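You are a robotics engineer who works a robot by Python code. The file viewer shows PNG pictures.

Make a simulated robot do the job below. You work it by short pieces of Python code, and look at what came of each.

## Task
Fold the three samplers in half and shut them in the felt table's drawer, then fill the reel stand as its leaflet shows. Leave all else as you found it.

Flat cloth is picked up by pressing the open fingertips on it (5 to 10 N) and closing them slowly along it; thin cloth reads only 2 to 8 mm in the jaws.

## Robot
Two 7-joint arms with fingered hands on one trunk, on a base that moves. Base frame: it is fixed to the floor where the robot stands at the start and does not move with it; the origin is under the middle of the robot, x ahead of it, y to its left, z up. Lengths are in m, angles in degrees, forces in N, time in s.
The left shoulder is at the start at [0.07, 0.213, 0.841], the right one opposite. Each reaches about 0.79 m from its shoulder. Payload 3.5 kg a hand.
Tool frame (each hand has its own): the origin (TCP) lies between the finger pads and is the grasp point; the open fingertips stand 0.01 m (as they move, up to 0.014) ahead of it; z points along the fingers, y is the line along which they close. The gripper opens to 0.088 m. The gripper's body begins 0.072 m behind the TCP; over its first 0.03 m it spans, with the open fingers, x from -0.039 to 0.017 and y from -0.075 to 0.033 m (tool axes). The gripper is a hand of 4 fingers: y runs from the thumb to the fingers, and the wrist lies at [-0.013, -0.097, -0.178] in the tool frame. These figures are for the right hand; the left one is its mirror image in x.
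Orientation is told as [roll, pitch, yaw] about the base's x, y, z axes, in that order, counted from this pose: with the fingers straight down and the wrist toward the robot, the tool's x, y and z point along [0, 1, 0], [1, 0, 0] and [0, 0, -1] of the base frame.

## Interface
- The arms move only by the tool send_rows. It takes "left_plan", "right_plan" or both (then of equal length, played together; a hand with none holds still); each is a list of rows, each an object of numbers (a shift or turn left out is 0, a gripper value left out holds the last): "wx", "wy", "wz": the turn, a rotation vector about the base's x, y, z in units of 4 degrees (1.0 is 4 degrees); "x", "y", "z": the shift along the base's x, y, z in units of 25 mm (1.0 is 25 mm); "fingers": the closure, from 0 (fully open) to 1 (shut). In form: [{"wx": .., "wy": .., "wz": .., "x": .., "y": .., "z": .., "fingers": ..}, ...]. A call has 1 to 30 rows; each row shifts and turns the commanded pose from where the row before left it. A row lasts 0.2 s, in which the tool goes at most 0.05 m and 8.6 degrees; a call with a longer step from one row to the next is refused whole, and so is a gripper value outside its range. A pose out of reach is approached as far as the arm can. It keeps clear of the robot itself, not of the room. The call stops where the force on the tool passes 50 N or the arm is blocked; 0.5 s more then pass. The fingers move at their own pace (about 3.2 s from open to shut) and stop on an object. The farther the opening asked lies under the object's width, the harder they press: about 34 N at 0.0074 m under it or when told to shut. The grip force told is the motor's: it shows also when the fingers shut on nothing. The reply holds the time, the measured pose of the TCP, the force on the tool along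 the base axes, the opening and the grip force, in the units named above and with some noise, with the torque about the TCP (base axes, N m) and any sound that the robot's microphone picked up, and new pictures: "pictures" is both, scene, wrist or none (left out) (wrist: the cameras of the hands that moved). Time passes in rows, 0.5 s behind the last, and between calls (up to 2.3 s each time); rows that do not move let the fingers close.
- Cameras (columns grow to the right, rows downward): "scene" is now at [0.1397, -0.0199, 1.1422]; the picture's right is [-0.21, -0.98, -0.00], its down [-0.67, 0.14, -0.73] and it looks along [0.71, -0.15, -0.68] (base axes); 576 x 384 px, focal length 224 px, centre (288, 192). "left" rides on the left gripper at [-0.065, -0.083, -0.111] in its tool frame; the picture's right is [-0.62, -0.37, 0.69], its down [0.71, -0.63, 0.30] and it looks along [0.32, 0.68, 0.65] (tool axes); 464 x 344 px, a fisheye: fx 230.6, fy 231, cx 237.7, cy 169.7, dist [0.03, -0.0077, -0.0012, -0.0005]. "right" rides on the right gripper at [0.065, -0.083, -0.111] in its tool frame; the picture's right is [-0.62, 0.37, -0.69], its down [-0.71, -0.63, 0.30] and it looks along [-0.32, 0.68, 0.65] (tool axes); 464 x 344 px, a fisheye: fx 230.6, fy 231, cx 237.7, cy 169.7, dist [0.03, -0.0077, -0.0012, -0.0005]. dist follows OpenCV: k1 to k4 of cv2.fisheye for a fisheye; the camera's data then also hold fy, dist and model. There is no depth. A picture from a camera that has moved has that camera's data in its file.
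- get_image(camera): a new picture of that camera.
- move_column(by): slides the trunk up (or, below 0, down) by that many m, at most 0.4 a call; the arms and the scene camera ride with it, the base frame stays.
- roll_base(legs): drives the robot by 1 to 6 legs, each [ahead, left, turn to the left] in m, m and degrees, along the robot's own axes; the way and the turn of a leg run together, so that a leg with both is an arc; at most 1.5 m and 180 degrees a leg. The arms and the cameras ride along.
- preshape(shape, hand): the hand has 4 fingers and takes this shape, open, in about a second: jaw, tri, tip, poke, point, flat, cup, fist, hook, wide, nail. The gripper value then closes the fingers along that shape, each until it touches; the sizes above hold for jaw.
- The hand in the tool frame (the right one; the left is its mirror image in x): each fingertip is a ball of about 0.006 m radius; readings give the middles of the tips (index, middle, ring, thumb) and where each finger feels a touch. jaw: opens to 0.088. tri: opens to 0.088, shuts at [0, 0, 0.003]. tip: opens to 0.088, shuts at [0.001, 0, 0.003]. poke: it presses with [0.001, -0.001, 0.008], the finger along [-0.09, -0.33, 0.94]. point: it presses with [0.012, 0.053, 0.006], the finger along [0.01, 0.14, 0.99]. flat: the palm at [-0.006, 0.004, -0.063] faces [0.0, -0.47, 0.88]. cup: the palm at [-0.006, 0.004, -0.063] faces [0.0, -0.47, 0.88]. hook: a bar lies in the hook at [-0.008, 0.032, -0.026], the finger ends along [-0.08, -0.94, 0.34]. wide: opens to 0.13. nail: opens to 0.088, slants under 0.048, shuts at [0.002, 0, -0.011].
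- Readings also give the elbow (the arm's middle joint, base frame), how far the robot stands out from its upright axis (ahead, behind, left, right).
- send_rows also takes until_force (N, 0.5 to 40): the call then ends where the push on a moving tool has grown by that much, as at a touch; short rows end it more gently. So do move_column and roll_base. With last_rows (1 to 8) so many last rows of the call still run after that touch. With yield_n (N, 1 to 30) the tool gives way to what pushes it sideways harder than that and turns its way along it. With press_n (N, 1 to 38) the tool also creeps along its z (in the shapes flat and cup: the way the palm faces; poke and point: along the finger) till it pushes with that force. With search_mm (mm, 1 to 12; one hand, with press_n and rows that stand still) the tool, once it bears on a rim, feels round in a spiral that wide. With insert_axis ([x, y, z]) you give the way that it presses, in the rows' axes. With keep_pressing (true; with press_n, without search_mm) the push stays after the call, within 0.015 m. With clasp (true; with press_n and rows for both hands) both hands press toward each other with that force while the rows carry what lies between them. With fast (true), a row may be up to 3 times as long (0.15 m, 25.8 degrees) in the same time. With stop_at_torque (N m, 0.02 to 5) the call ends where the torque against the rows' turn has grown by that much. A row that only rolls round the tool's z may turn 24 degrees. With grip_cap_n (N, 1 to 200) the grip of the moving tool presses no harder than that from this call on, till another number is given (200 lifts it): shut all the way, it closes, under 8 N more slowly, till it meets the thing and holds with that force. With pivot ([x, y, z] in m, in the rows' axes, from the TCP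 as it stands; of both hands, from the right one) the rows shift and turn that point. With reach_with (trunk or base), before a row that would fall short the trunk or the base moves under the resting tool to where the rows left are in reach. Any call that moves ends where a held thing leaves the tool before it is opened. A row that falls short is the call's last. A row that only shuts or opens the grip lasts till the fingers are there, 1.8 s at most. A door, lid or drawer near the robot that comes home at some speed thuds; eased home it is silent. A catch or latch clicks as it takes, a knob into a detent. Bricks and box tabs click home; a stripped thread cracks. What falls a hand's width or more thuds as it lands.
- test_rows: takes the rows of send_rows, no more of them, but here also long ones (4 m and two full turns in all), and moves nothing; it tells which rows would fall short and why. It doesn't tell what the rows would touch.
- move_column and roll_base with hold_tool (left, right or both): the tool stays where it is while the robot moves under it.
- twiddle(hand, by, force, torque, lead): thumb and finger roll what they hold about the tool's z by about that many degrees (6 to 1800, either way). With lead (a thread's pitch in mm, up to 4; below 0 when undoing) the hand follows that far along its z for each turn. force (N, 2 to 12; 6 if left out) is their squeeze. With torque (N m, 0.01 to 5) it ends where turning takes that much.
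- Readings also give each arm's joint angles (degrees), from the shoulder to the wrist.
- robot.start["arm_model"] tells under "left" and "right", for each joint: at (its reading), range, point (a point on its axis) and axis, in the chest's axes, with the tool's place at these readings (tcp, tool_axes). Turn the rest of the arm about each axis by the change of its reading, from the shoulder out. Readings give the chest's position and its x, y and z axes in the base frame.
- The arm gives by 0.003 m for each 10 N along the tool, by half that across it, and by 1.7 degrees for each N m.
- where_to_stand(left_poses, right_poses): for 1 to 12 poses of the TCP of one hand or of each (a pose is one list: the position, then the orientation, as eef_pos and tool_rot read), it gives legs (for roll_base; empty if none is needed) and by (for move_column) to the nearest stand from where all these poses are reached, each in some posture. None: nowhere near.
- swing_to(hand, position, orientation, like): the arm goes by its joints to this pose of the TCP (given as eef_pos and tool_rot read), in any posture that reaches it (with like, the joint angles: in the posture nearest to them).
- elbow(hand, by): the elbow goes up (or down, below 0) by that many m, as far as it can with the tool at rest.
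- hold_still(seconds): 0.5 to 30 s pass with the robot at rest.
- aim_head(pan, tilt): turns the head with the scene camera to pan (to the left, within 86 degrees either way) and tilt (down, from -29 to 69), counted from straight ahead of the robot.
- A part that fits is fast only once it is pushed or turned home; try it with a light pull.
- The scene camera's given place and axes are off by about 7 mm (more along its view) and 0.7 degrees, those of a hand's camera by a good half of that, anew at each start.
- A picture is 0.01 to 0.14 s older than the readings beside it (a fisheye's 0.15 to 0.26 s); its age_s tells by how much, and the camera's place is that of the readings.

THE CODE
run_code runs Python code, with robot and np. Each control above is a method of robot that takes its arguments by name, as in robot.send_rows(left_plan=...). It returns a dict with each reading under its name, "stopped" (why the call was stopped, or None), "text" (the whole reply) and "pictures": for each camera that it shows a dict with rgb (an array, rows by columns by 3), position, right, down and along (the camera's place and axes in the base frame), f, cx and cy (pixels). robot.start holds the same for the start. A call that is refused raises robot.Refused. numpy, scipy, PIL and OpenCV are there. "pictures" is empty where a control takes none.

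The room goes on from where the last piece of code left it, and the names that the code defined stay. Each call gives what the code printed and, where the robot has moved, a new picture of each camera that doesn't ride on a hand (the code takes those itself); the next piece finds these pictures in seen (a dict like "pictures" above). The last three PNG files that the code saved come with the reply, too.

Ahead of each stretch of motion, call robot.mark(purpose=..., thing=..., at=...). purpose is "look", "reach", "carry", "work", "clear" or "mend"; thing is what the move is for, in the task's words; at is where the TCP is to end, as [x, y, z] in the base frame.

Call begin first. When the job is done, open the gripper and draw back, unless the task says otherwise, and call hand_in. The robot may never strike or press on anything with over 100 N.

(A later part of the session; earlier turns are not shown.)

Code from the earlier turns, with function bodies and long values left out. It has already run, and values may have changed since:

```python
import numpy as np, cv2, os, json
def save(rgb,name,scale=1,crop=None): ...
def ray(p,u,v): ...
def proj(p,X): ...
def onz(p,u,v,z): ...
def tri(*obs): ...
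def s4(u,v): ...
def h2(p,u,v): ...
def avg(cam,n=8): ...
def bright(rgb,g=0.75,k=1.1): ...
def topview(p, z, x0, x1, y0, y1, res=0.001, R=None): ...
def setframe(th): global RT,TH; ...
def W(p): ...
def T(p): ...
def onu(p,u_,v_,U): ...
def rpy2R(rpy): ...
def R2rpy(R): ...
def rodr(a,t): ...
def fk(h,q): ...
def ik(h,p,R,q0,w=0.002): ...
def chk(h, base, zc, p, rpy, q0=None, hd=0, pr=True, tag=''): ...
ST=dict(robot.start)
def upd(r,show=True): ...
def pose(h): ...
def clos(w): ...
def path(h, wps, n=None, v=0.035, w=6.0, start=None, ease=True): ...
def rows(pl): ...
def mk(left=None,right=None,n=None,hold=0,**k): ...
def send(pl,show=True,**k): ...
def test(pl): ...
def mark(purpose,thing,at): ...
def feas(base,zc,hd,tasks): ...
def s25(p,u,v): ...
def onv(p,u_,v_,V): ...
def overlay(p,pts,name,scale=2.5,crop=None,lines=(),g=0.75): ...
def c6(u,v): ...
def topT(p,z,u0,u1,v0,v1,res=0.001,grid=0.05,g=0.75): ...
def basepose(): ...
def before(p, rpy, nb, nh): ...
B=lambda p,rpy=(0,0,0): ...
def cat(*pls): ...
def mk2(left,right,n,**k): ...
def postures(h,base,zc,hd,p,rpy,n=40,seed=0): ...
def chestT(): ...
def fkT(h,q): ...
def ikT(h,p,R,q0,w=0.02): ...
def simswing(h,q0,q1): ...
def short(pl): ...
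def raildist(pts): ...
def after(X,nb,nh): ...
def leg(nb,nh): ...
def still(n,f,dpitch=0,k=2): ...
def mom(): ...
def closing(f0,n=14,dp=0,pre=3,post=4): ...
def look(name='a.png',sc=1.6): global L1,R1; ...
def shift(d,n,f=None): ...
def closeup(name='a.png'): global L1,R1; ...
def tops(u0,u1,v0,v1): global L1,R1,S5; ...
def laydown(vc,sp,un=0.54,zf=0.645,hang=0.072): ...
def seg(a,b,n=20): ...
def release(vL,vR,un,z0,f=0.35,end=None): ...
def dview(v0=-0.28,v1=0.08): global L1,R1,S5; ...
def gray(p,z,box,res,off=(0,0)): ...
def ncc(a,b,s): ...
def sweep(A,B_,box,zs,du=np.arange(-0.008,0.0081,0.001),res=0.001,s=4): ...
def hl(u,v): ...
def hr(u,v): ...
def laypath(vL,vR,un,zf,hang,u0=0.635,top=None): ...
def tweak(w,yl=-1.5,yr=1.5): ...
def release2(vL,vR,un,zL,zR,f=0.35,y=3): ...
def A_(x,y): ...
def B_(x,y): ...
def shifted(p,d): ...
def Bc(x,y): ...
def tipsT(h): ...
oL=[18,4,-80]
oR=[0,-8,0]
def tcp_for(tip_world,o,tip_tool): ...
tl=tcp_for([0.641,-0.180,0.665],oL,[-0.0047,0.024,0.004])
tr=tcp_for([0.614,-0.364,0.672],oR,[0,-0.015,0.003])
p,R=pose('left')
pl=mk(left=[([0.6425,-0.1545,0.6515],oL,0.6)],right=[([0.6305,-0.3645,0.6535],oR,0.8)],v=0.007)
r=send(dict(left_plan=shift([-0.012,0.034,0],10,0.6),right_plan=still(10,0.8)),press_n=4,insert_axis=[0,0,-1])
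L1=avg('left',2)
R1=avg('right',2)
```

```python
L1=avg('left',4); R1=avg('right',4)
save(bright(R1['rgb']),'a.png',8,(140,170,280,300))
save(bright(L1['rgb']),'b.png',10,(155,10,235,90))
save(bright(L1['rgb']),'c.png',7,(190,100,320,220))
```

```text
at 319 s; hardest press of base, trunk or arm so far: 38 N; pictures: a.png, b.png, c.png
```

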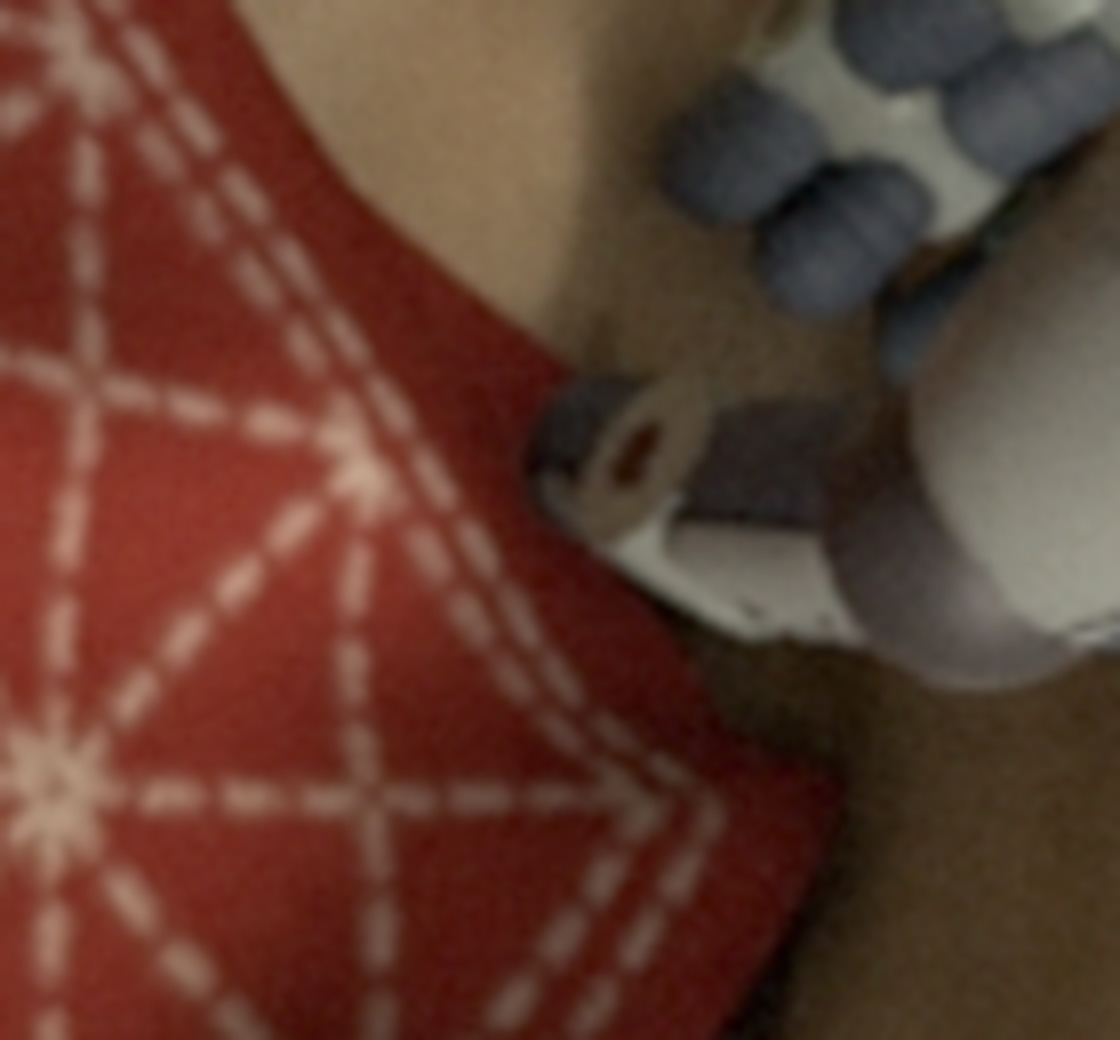

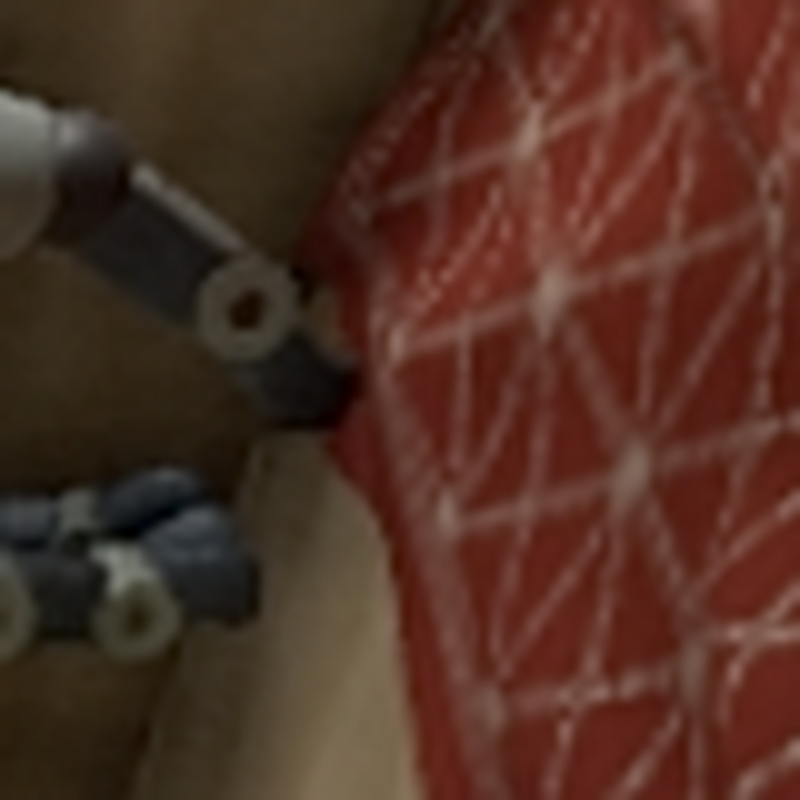

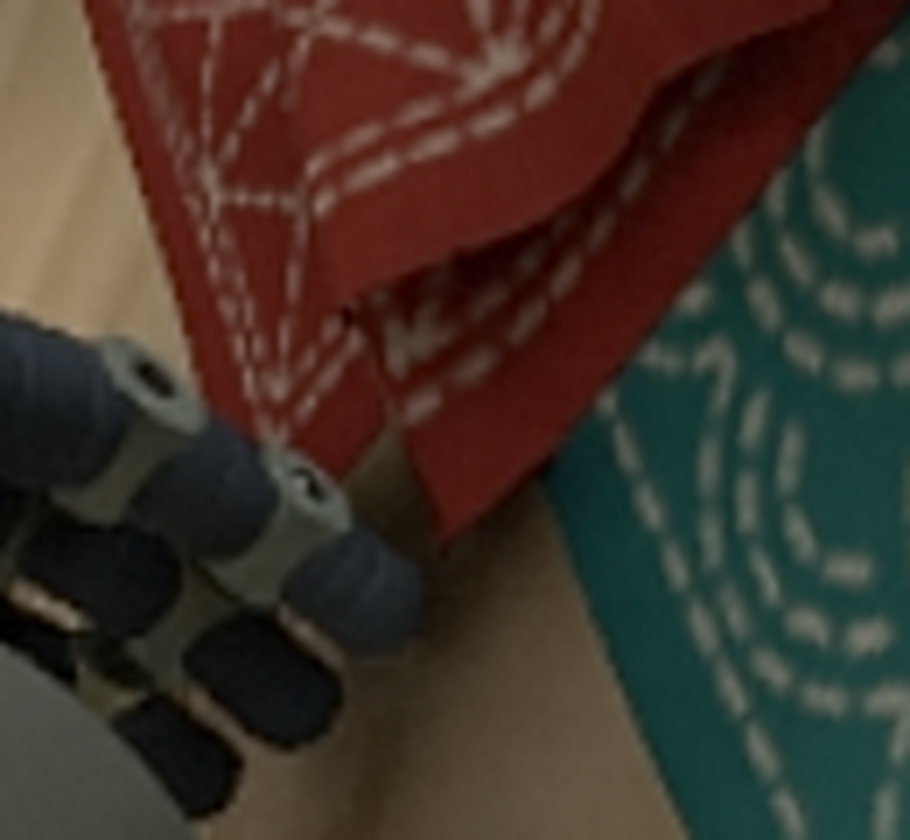

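```python
pR,_=pose('right'); pL,_=pose('left')
oL=[12,4,-84]
tl=tcp_for([0.639,-0.200,0.647],oL,[-0.0047,0.024,0.004])
pl=mk(left=[(pL+[0.008,-0.004,0.012],[16,4,-81],0.6),(tl+[0.002,0.01,0.014],oL,0.6),(tl,oL,0.6)],
      right=[(pR+[0,0,0.006],oR,0.8),(pR+[0.004,-0.002,0.007],oR,0.8),(pR+[0.004,-0.002,0.001],oR,0.8)],v=0.012)
print(short(pl)[0],len(pl['left_plan']))
r=send(pl,show=False)
r=send(dict(left_plan=still(5,0.6),right_plan=still(5,0.8)),press_n=2.5,insert_axis=[0,0,-1]); mom()
print(np.round(tipsT('left'),3),np.round(tipsT('right'),3))
L1=avg('left',2); R1=avg('right',2)
save(np.hstack([bright(L1['rgb']),bright(R1['rgb'])]),'b.png',1.8)
save(bright(R1['rgb']),'a.png',6,(140,170,280,300))
```

```text
0 9
stopped: None | t 322.3 | base [0.1145, -0.2967, -10.1] chest z 1.0688 out [0.52, 0.26, 0.31, 0.28]
  left [ 0.6409 -0.1749  0.651 ] rpy [ 12.4   4.2 -84. ] F [-0.1  0.7  5.4] w 0.0335 g 0.0 q [103   8  10  94 -22   2 -94] el [ 0.52 -0.02  1.11]
  right [ 0.634  -0.3666  0.6502] rpy [ 0.  -7.9 -0.4] F [ 0.5 -0.   1.4] w 0.0185 g 0.0 q [ 96   3  31 106  38  52   9] el [ 0.53 -0.49  1.08]
   left_mean force: [-0.38, 0.32, 2.27] | left_touch: [[-0.0081, 0.024, 0.0098], -, -, -] | right_mean force: [-0.16, 0.35, 2.01] | left joints allow a turn about the tool's z of: [110.0, -100.0] | right joints allow a turn about the tool's z of: [120.0, -230.0] | hardest press of base, trunk or arm so far: 38 N | stops so far: 1
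left M [-0.1247 -0.0419  0.03  ] contact u 0.008 v -0.023
right M [0.0377 0.0167 0.01  ] contact u -0.015 v 0.027
[[ 0.639 -0.196  0.645]
 [ 0.654 -0.197  0.648]
 [ 0.665 -0.197  0.654]
 [ 0.64  -0.151  0.65 ]] [[ 0.648 -0.361  0.65 ]
 [ 0.65  -0.376  0.649]
 [ 0.65  -0.39   0.652]
 [ 0.619 -0.366  0.646]]
at 322 s; hardest press of base, trunk or arm so far: 38 N; pictures: scene, b.png, a.png
```

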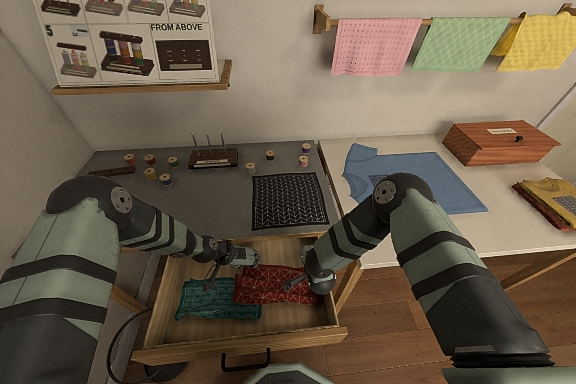

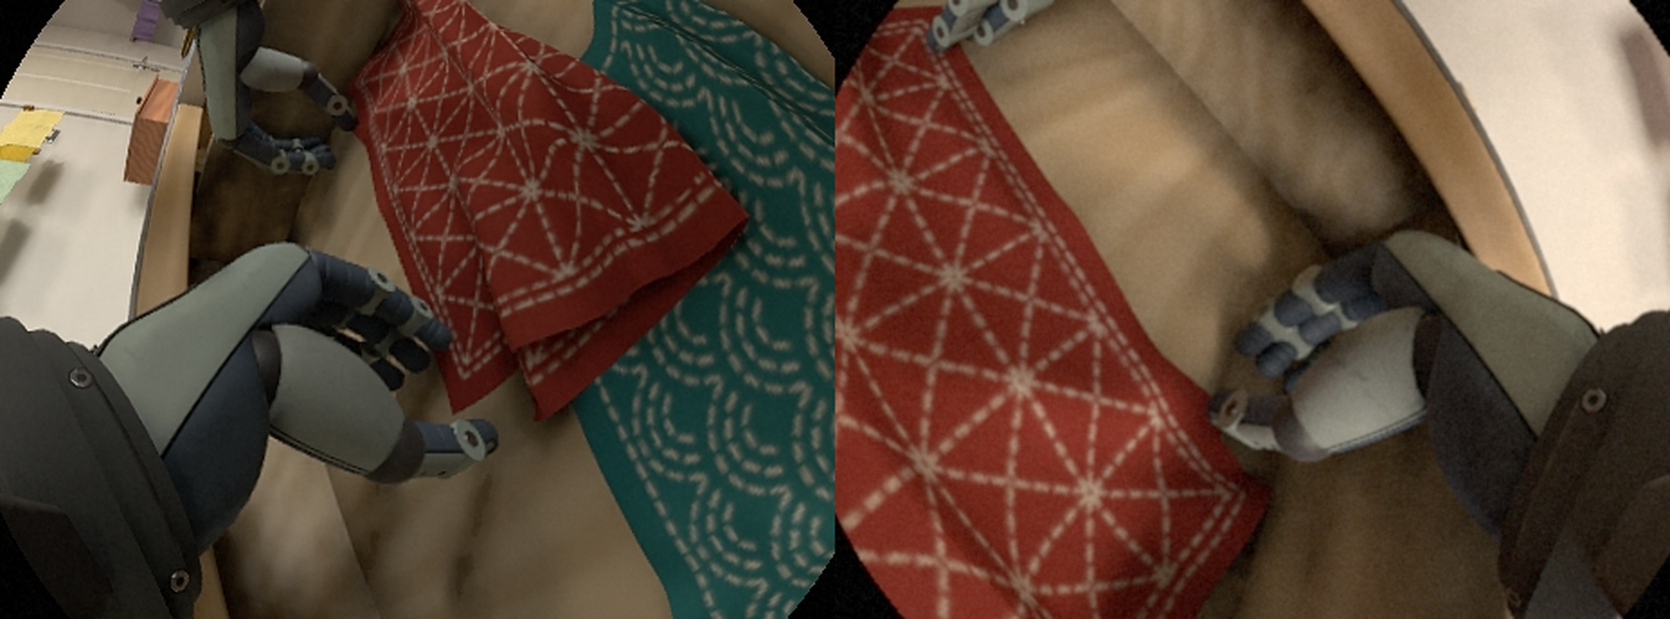

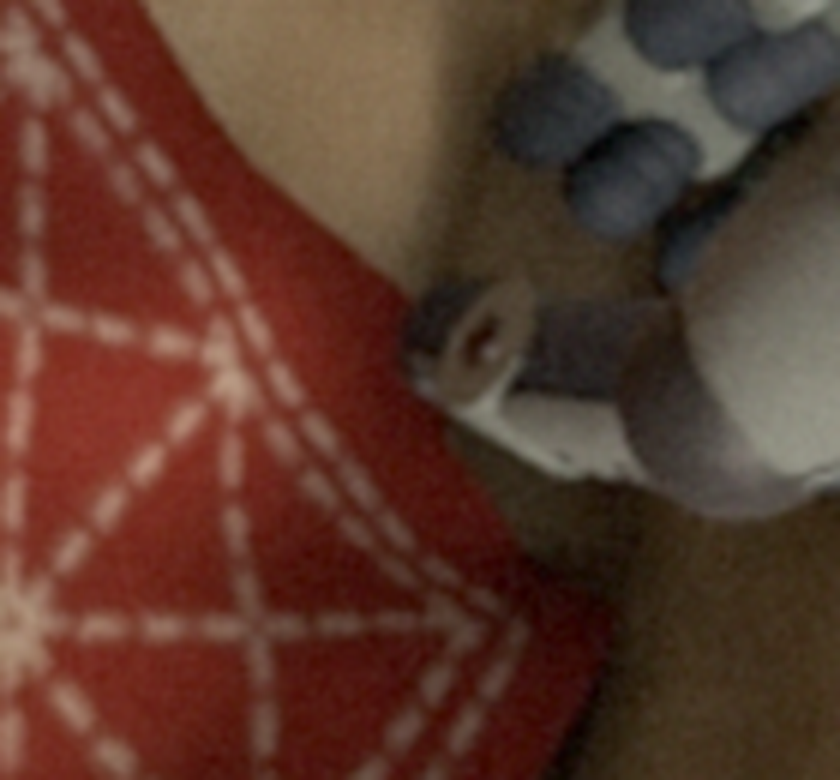

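```python
r=send(dict(left_plan=shift([-0.006,0.030,0],9,0.6),right_plan=still(9,0.8)),press_n=3,insert_axis=[0,0,-1]); mom()
L1=avg('left',2); R1=avg('right',2); print(np.round(tipsT('left'),3),np.round(tipsT('right'),3))
save(np.hstack([bright(L1['rgb']),bright(R1['rgb'])]),'b.png',1.8)
save(np.hstack([topT(L1,0.642,0.49,0.68,-0.30,-0.09,0.0003),topT(R1,0.645,0.49,0.68,-0.42,-0.21,0.0003)]),'a.png')
```

```text
stopped: None | t 324.5 | base [0.1145, -0.2967, -10.1] chest z 1.0687 out [0.52, 0.26, 0.33, 0.28]
  left [ 0.6339 -0.1444  0.6507] rpy [ 12.3   4.3 -84. ] F [ 0.3 -0.5  2.7] w 0.0341 g 0.0 q [104  12   6  96 -25   1 -98] el [ 0.52 -0.    1.11]
  right [ 0.6338 -0.367   0.65  ] rpy [ 0.  -7.9 -0.4] F [0.7 0.  3.8] w 0.0182 g 0.0 q [ 96   3  31 106  38  53   9] el [ 0.53 -0.49  1.08]
   left_touch: [[-0.0081, 0.0234, 0.0097], -, -, -] | right_touch: [-, -, -, [0.0021, -0.0176, 0.0102]] | left joints allow a turn about the tool's z of: [110.0, -150.0] | right joints allow a turn about the tool's z of: [120.0, -230.0] | hardest press of base, trunk or arm so far: 38 N | stops so far: 1
left M [-0.0523 -0.0497  0.03  ] contact u 0.017 v -0.019
right M [-0.0167  0.0377 -0.02  ] contact u -0.012 v -0.004
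[[ 0.632 -0.167  0.645]
 [ 0.647 -0.166  0.648]
 [ 0.658 -0.166  0.654]
 [ 0.633 -0.12   0.65 ]] [[ 0.648 -0.361  0.649]
 [ 0.649 -0.376  0.649]
 [ 0.65  -0.39   0.652]
 [ 0.619 -0.367  0.646]]
at 325 s; hardest press of base, trunk or arm so far: 38 N; pictures: scene, b.png, a.png
```

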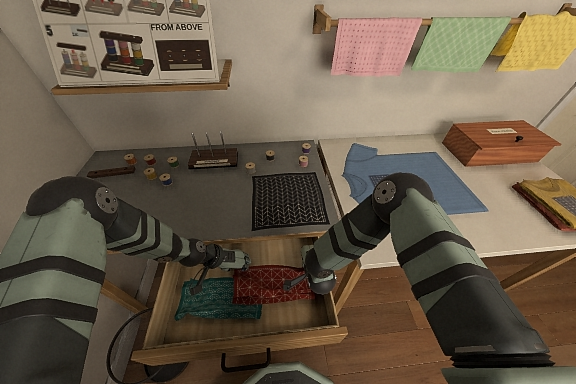

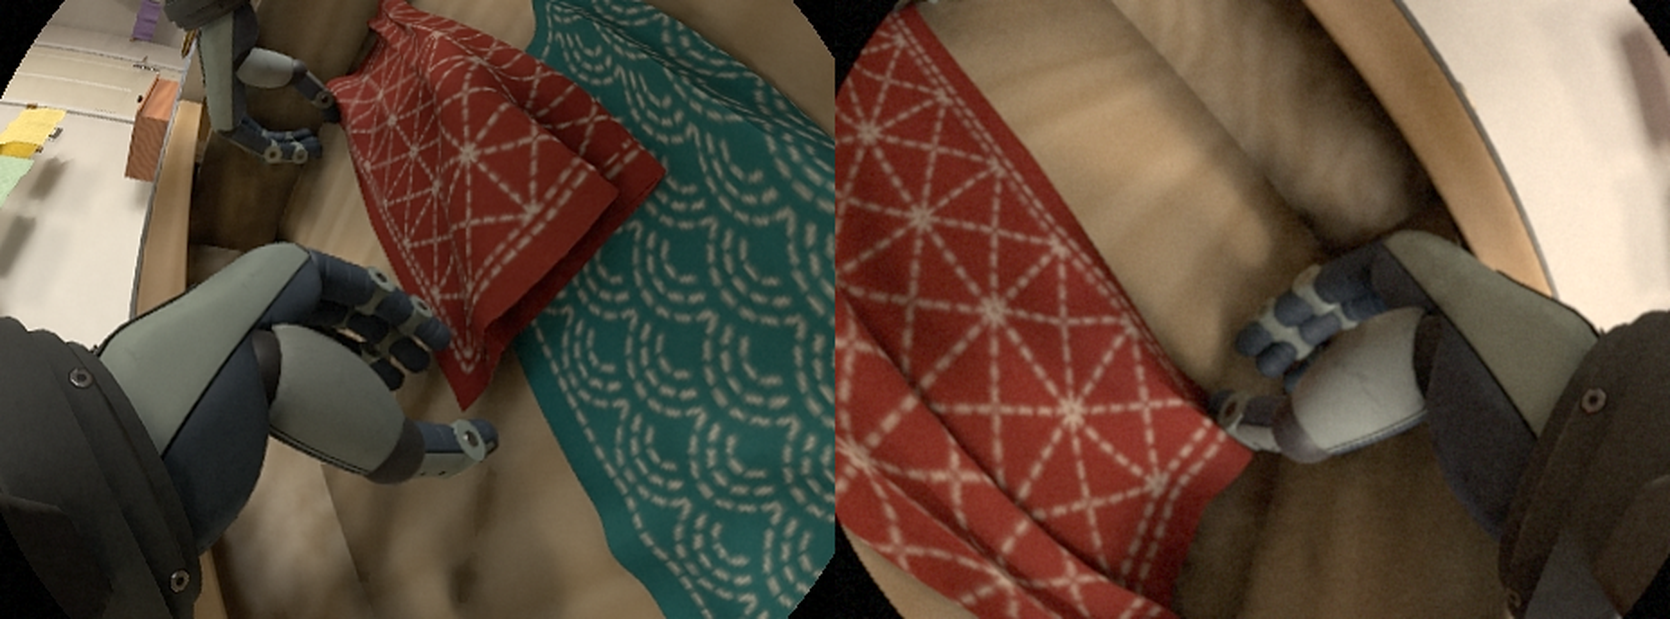

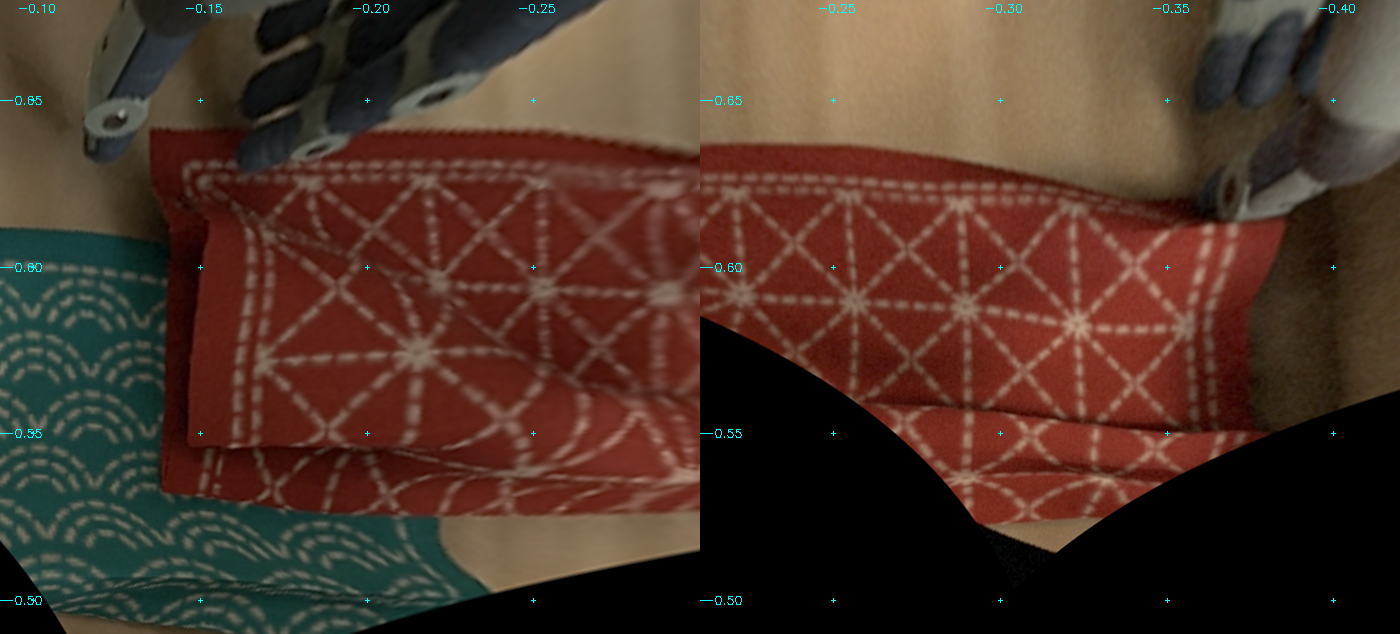

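```python
pR,_=pose('right'); pL,_=pose('left')
mark('clear','red sampler',[0.60,-0.29,0.80])
pl=mk(left=[(pL+[0,0.002,0.012],oL,0.6),(pL+[-0.01,0,0.05],[8,0,-70],0.5),([0.60,-0.20,0.80],[0,-8,-8],0.3)],
      right=[(pR+[0.003,0,0.012],oR,0.8),(pR+[-0.004,0.003,0.05],oR,0.7),([0.60,-0.385,0.80],[0,-8,3],0.3)],v=0.025,w=7)
print(short(pl),len(pl['left_plan']))
if short(pl)[0]==0:
    r=send(pl)
    L1=avg('left',3); R1=avg('right',3)
    save(np.hstack([topT(L1,0.642,0.49,0.70,-0.42,-0.09,0.0004),topT(R1,0.645,0.49,0.70,-0.42,-0.09,0.0004)]),'a.png')
    save(np.hstack([bright(L1['rgb']),bright(R1['rgb'])]),'b.png',1.8)
```

```text
(0, 'every row is in reach\nleft fingertips at the last pose, as now bent (base frame): [[0.578, -0.312, 0.799], [0.583, -0.298, 0.798], [0.587, -0.285, 0.802], [0.536, -0.292, 0.793]]\nright fingertips at the last pose, as now bent (base frame): [[0.54, -0.478, 0.798], [0.54, -0.492, 0.798], [0.539, -0.506, 0.801], [0.511, -0.48, 0.794]]') 15
stopped: None | t 328.1 | base [0.1145, -0.2967, -10.1] chest z 1.0687 out [0.5, 0.26, 0.27, 0.33]
  left [ 0.6006 -0.1998  0.799 ] rpy [-0.1 -7.7 -8.1] F [-0.2  0.1  0.3] w 0.0614 g 0.0 q [130  -5  32 132  36  41  22] el [ 0.47 -0.1   1.24]
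  right [ 0.6002 -0.3852  0.7992] rpy [-0.2 -8.   3.1] F [-0.4  0.1 -0.5] w 0.061 g 0.1 q [122  12  40 134  53  45  19] el [ 0.49 -0.53  1.21]
   left joints allow a turn about the tool's z of: [0.0, -30.0] | right joints allow a turn about the tool's z of: [50.0, 0.0] | hardest press of base, trunk or arm so far: 38 N | stops so far: 1
at 328 s; hardest press of base, trunk or arm so far: 38 N; pictures: scene, a.png, b.png
```

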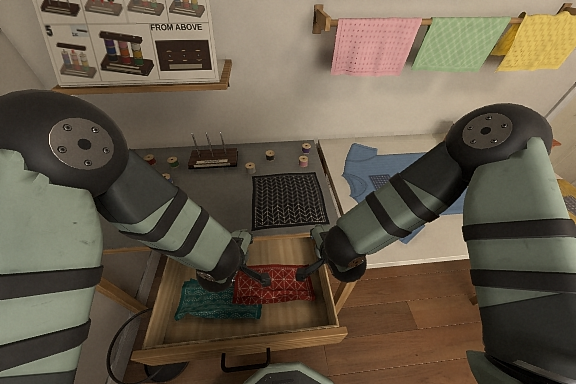

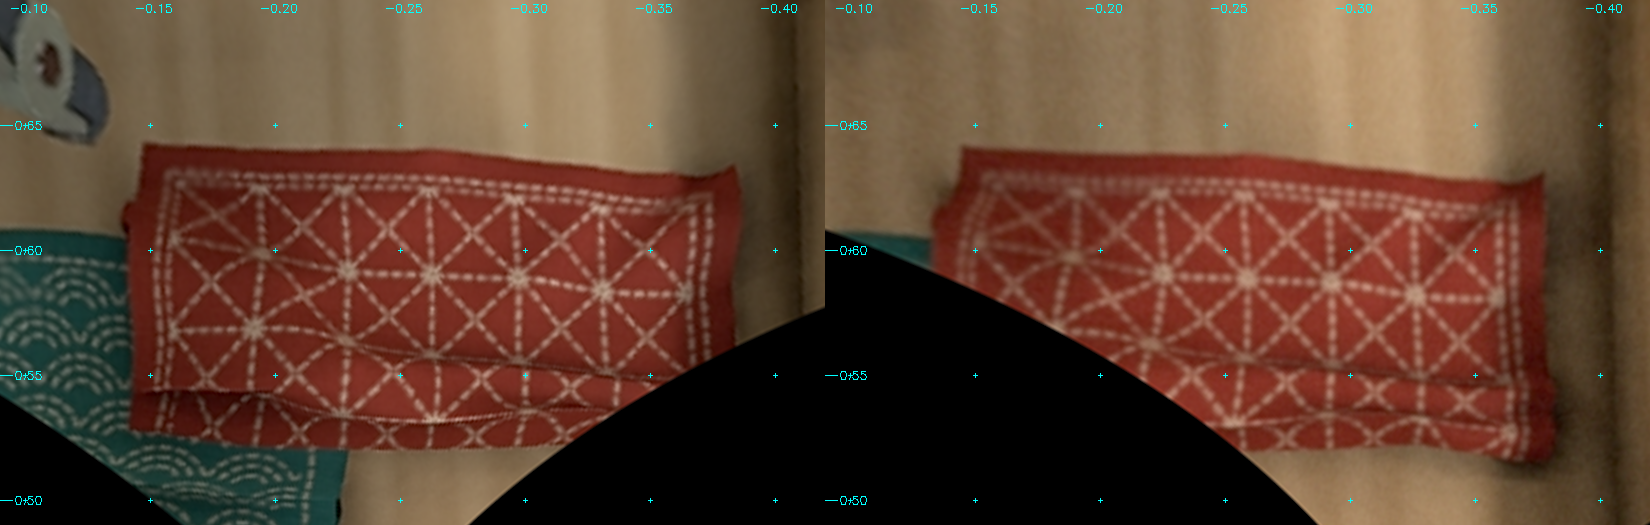

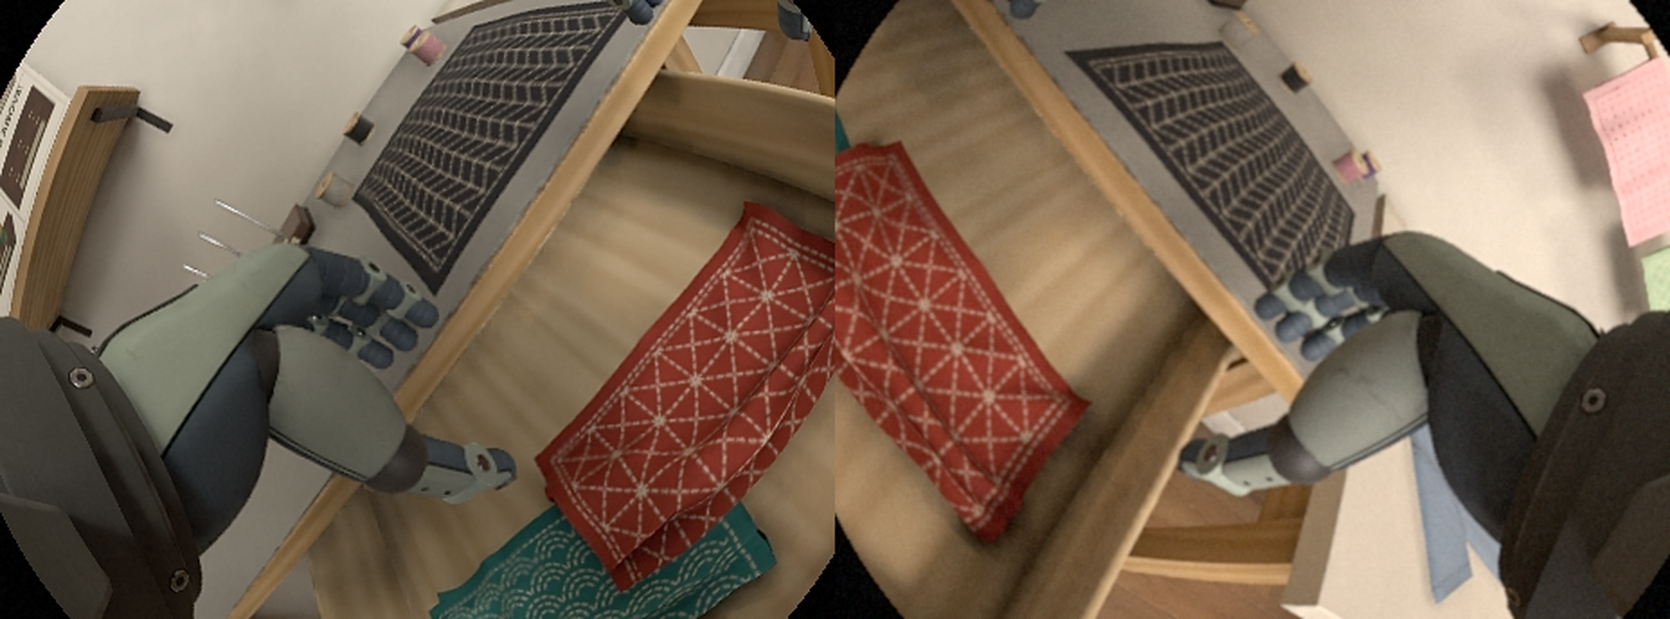

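```python
tops(0.66,1.02,-0.50,-0.14)
```

```text
at 328 s; hardest press of base, trunk or arm so far: 38 N; pictures: a.png, b.png, c.png
```

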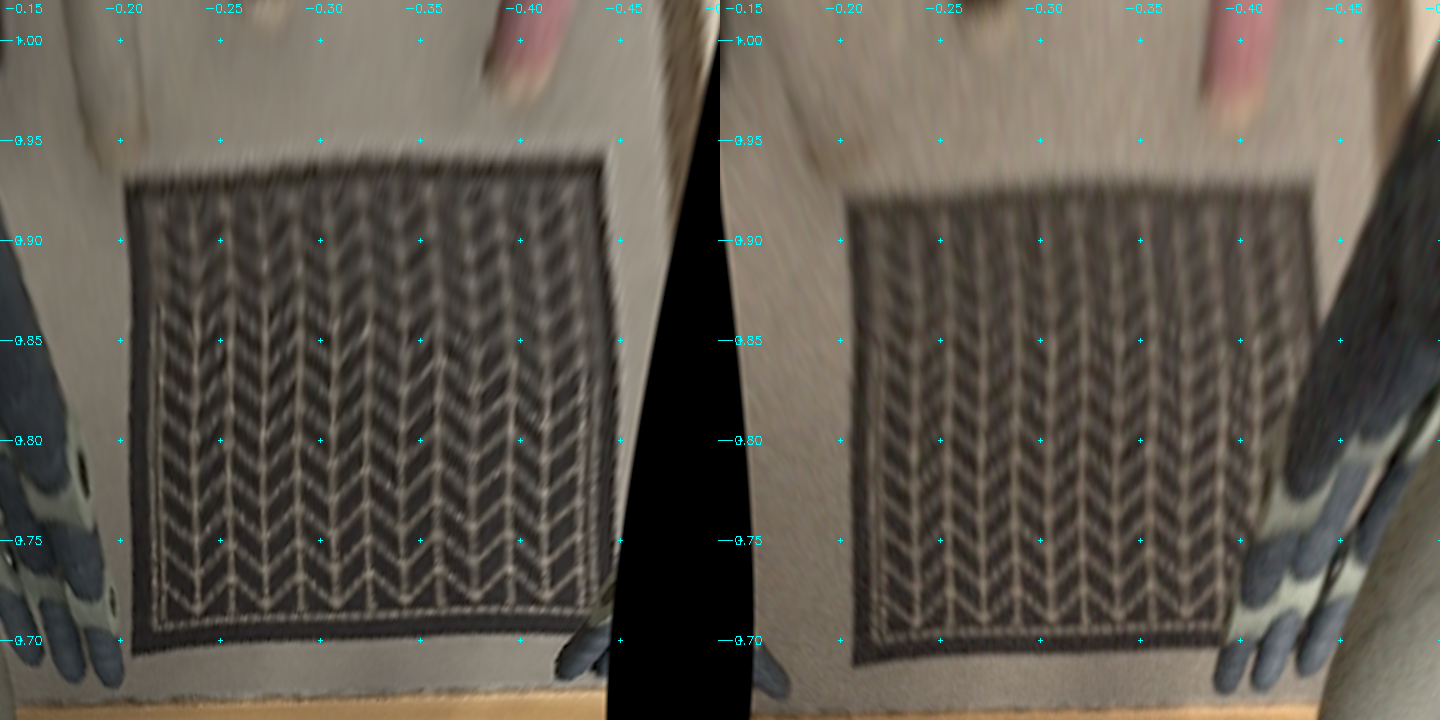

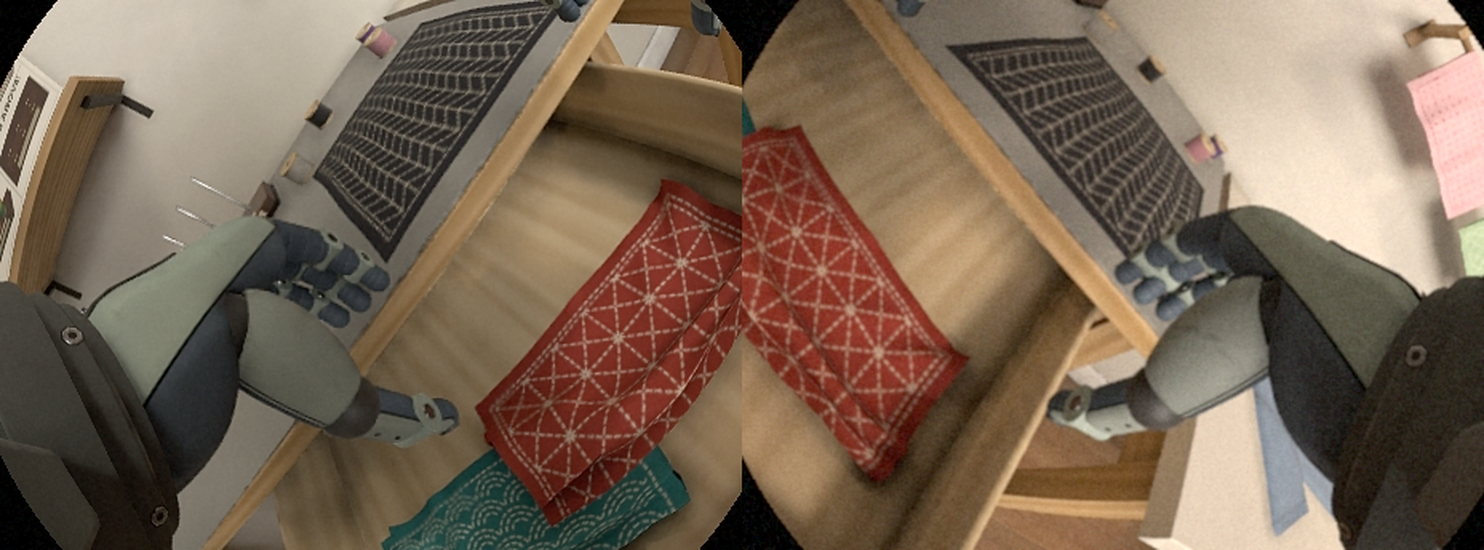

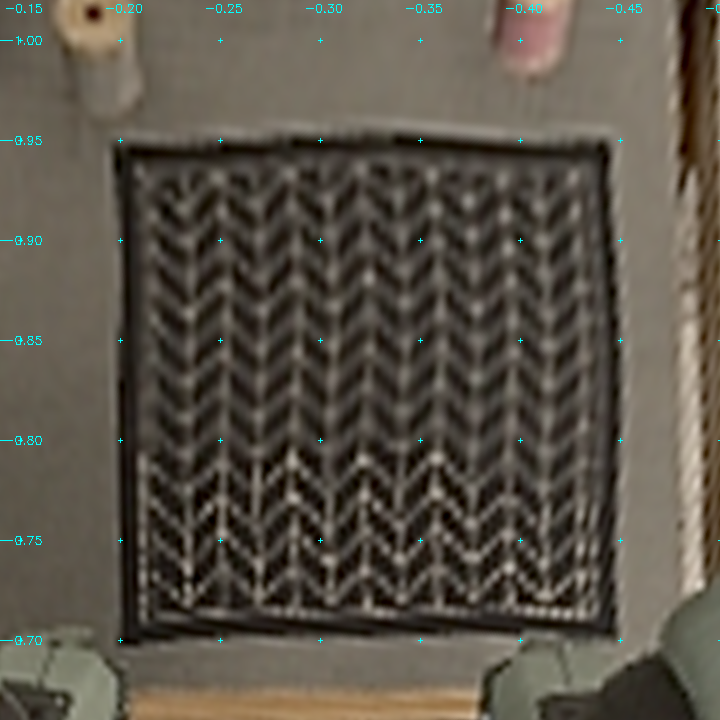

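```python
mark('reach','black sampler',[0.825,-0.325,0.775])
pl=mk(left=[([0.70,-0.228,0.812],[0,-6,-4],0.32),([0.822,-0.240,0.792],[0,-1,-1],0.32)],right=[([0.70,-0.403,0.816],[0,-6,2],0.32),([0.826,-0.410,0.796],[0,-1,1],0.32)],v=0.028)
print(short(pl),len(pl['left_plan']))
if short(pl)[0]==0:
    r=send(pl)
    tops(0.66,1.0,-0.48,-0.17)
```

```text
(0, 'every row is in reach\nleft fingertips at the last pose, as now bent (base frame): [[0.803, -0.389, 0.79], [0.807, -0.375, 0.79], [0.81, -0.361, 0.793], [0.733, -0.369, 0.789]]\nright fingertips at the last pose, as now bent (base frame): [[0.78, -0.545, 0.792], [0.779, -0.559, 0.793], [0.777, -0.573, 0.796], [0.708, -0.539, 0.793]]') 11
stopped: None | t 330.9 | base [0.1144, -0.2967, -10.1] chest z 1.069 out [0.72, 0.26, 0.27, 0.34]
  left [ 0.8219 -0.2413  0.7918] rpy [ 0.1 -1.2 -1.4] F [ 0.  -0.1  0. ] w 0.061 g 0.1 q [110 -10  25  65  27  -5  -2] el [ 0.51 -0.12  1.14]
  right [ 0.8263 -0.4097  0.7955] rpy [ 0.3 -1.   1. ] F [-0.2  0.2 -0.7] w 0.0601 g 0.0 q [109  12  39  72  32   3 -24] el [ 0.51 -0.53  1.14]
   left joints allow a turn about the tool's z of: [70.0, -30.0] | right joints allow a turn about the tool's z of: [50.0, -70.0] | hardest press of base, trunk or arm so far: 38 N | stops so far: 1
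at 331 s; hardest press of base, trunk or arm so far: 38 N; pictures: scene, a.png, b.png, c.png
```

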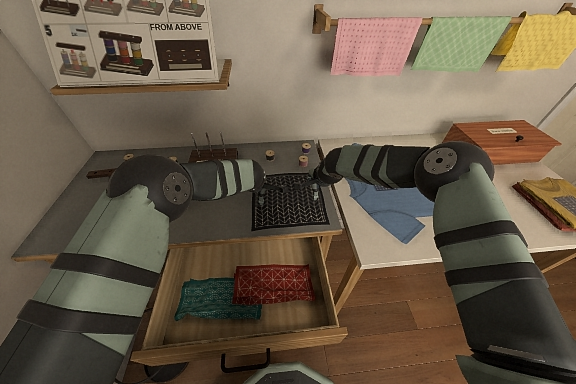

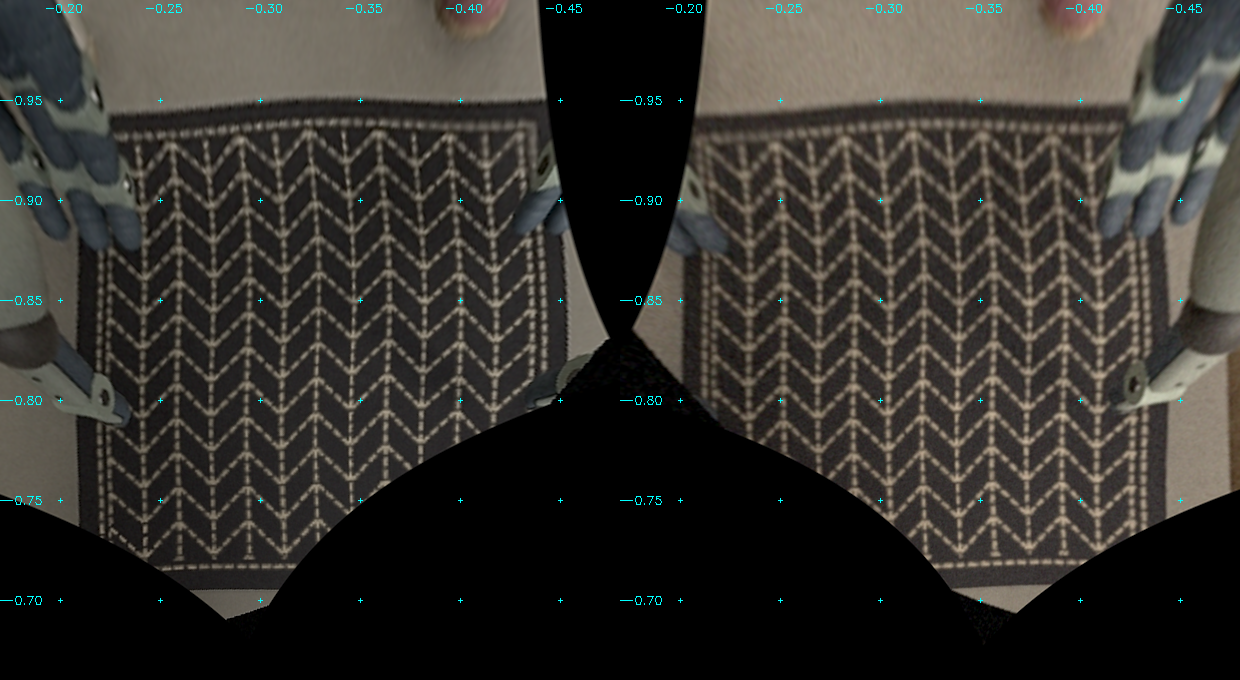

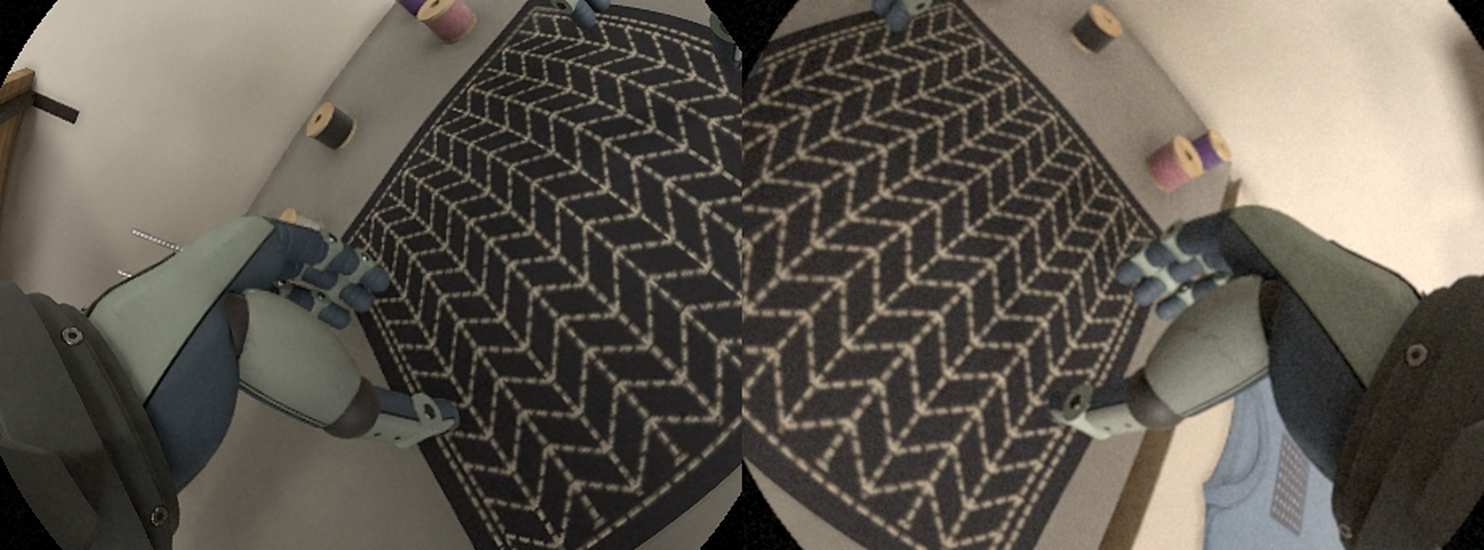

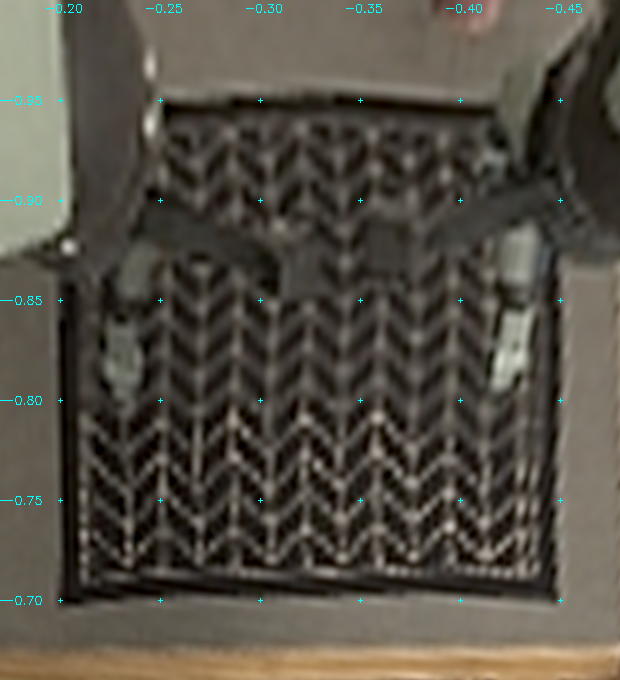

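```python
pl=mk(left=[([0.8315,-0.241,0.779],[0,-0.9,-1],0.32),([0.8315,-0.241,0.773],[0,-0.9,-1],0.32)],right=[([0.836,-0.409,0.783],[0,-0.9,1],0.32),([0.836,-0.409,0.777],[0,-0.9,1],0.32)],v=0.008)
print(short(pl)[0])
r=send(pl,until_force=5,show=False); print(r['stopped'])
r=send(dict(left_plan=still(7,0.32),right_plan=still(7,0.32)),press_n=7); mom()
```

```text
0
None
stopped: None | t 334.8 | base [0.1144, -0.2967, -10.1] chest z 1.0689 out [0.74, 0.26, 0.28, 0.32]
  left [ 0.8322 -0.2403  0.7704] rpy [-0.3 -0.6 -1. ] F [-1.2 -0.   7.2] w 0.061 g 0.1 q [105 -11  24  57  26  -7  -3] el [ 0.52 -0.13  1.12]
  right [ 0.8359 -0.4085  0.7727] rpy [-0.1 -0.9  0.9] F [-0.1 -0.   7.9] w 0.0598 g 0.0 q [104  10  38  65  30   2 -25] el [ 0.52 -0.52  1.12]
   left_mean force: [-0.75, 0.0, 5.21] | right_mean force: [0.15, 0.05, 5.24] | left joints allow a turn about the tool's z of: [60.0, -20.0] | right joints allow a turn about the tool's z of: [40.0, -60.0] | hardest press of base, trunk or arm so far: 38 N | stops so far: 1
left M [ 0.0121  0.1645 -0.05  ] contact u -0.021 v 0.002
right M [-0.0226  0.1889 -0.03  ] contact u -0.024 v -0.003
at 335 s; hardest press of base, trunk or arm so far: 38 N; pictures: scene
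```

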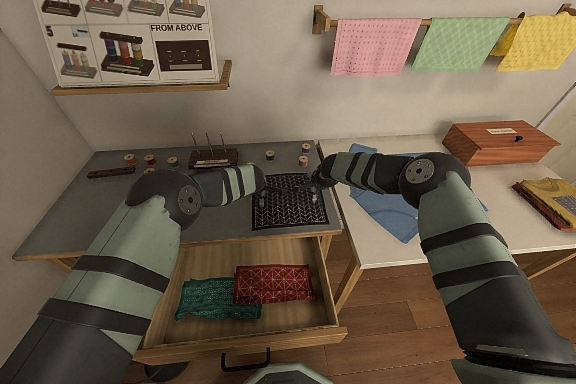

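```python
r=send(dict(left_plan=still(5,0.32,0.9),right_plan=still(5,0.32,1.0)),press_n=7); mom()
```

```text
stopped: None | t 336.3 | base [0.1145, -0.2967, -10.1] chest z 1.0689 out [0.74, 0.26, 0.28, 0.32]
  left [ 0.8325 -0.24    0.7709] rpy [-0.3 -0.2 -0.8] F [-0.4 -0.5  7.2] w 0.0628 g 2.3 q [105 -11  24  56  26  -8  -3] el [ 0.52 -0.13  1.12]
  right [ 0.8367 -0.4079  0.773 ] rpy [ 0.1 -0.3  0.9] F [-1.1 -0.3  7. ] w 0.0565 g 1.3 q [104   9  38  64  30   0 -25] el [ 0.52 -0.52  1.12]
   left_mean force: [-1.38, -0.27, 7.13] | right_mean force: [-1.04, -0.1, 7.03] | left joints allow a turn about the tool's z of: [60.0, -20.0] | right joints allow a turn about the tool's z of: [40.0, -60.0] | hardest press of base, trunk or arm so far: 38 N | stops so far: 1
left M [ 0.0073  0.1332 -0.02  ] contact u -0.018 v 0.001
right M [ 0.0103 -0.0591 -0.02  ] contact u 0.010 v 0.001
at 336 s; hardest press of base, trunk or arm so far: 38 N; pictures: scene
```

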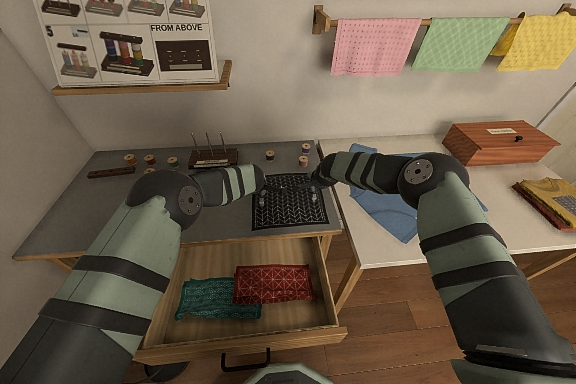

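```python
r=send(dict(left_plan=still(4,0.32,0.55),right_plan=still(4,0.32)),press_n=7,show=False); mom()
My=T(ST['left_moment'])[1]
if -0.16<My<0.08:
    mark('work','black sampler',[0.834,-0.325,0.772])
    r=send(dict(left_plan=still(20,1.0),right_plan=still(20,1.0)),press_n=6,grip_cap_n=7.5)
    print(r['left_fingertips'],r['right_fingertips'])
    tops(0.66,1.0,-0.48,-0.17)
```

```text
left M [ 0.0038 -0.0805 -0.01  ] contact u 0.011 v 0.001
right M [ 0.015  -0.0278  0.03  ] contact u 0.003 v 0.002
stopped: stopped in row 5 (left hand): the held thing left the tool; the commanded pose is now the measured one | t 339.1 | base [0.1144, -0.2967, -10.1] chest z 1.0688 out [0.73, 0.26, 0.28, 0.32]
  left [ 0.835  -0.2406  0.7709] rpy [-0.3 -0.1 -0.7] F [-0.5 -0.1  0.5] w 0.0276 g 0.0 q [105 -12  24  56  26  -8  -3] el [ 0.52 -0.13  1.12]
  right [ 0.8371 -0.4083  0.7731] rpy [ 0.2 -0.3  0.9] F [-0.4  0.5 -0.3] w 0.0274 g 7.3 q [104  10  38  65  30   1 -25] el [ 0.52 -0.52  1.12]
   left_mean force: [2.14, -0.36, 6.18] | right_mean force: [-0.55, 0.04, 6.98] | left joints allow a turn about the tool's z of: [60.0, -20.0] | right joints allow a turn about the tool's z of: [40.0, -60.0] | hardest press of base, trunk or arm so far: 38 N | stops so far: 1
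[[-0.0049, 0.0258, 0.0032], [0.0088, 0.0178, 0.0028], [0.022, 0.0126, 0.0009], [-0.0003, -0.0168, 0.002]] [[0.005, 0.0165, 0.0038], [-0.0086, 0.0197, 0.0027], [-0.0231, 0.0177, -0.0006], [0.0009, -0.0142, 0.0004]]
at 340 s; hardest press of base, trunk or arm so far: 38 N; pictures: scene, a.png, b.png, c.png
```

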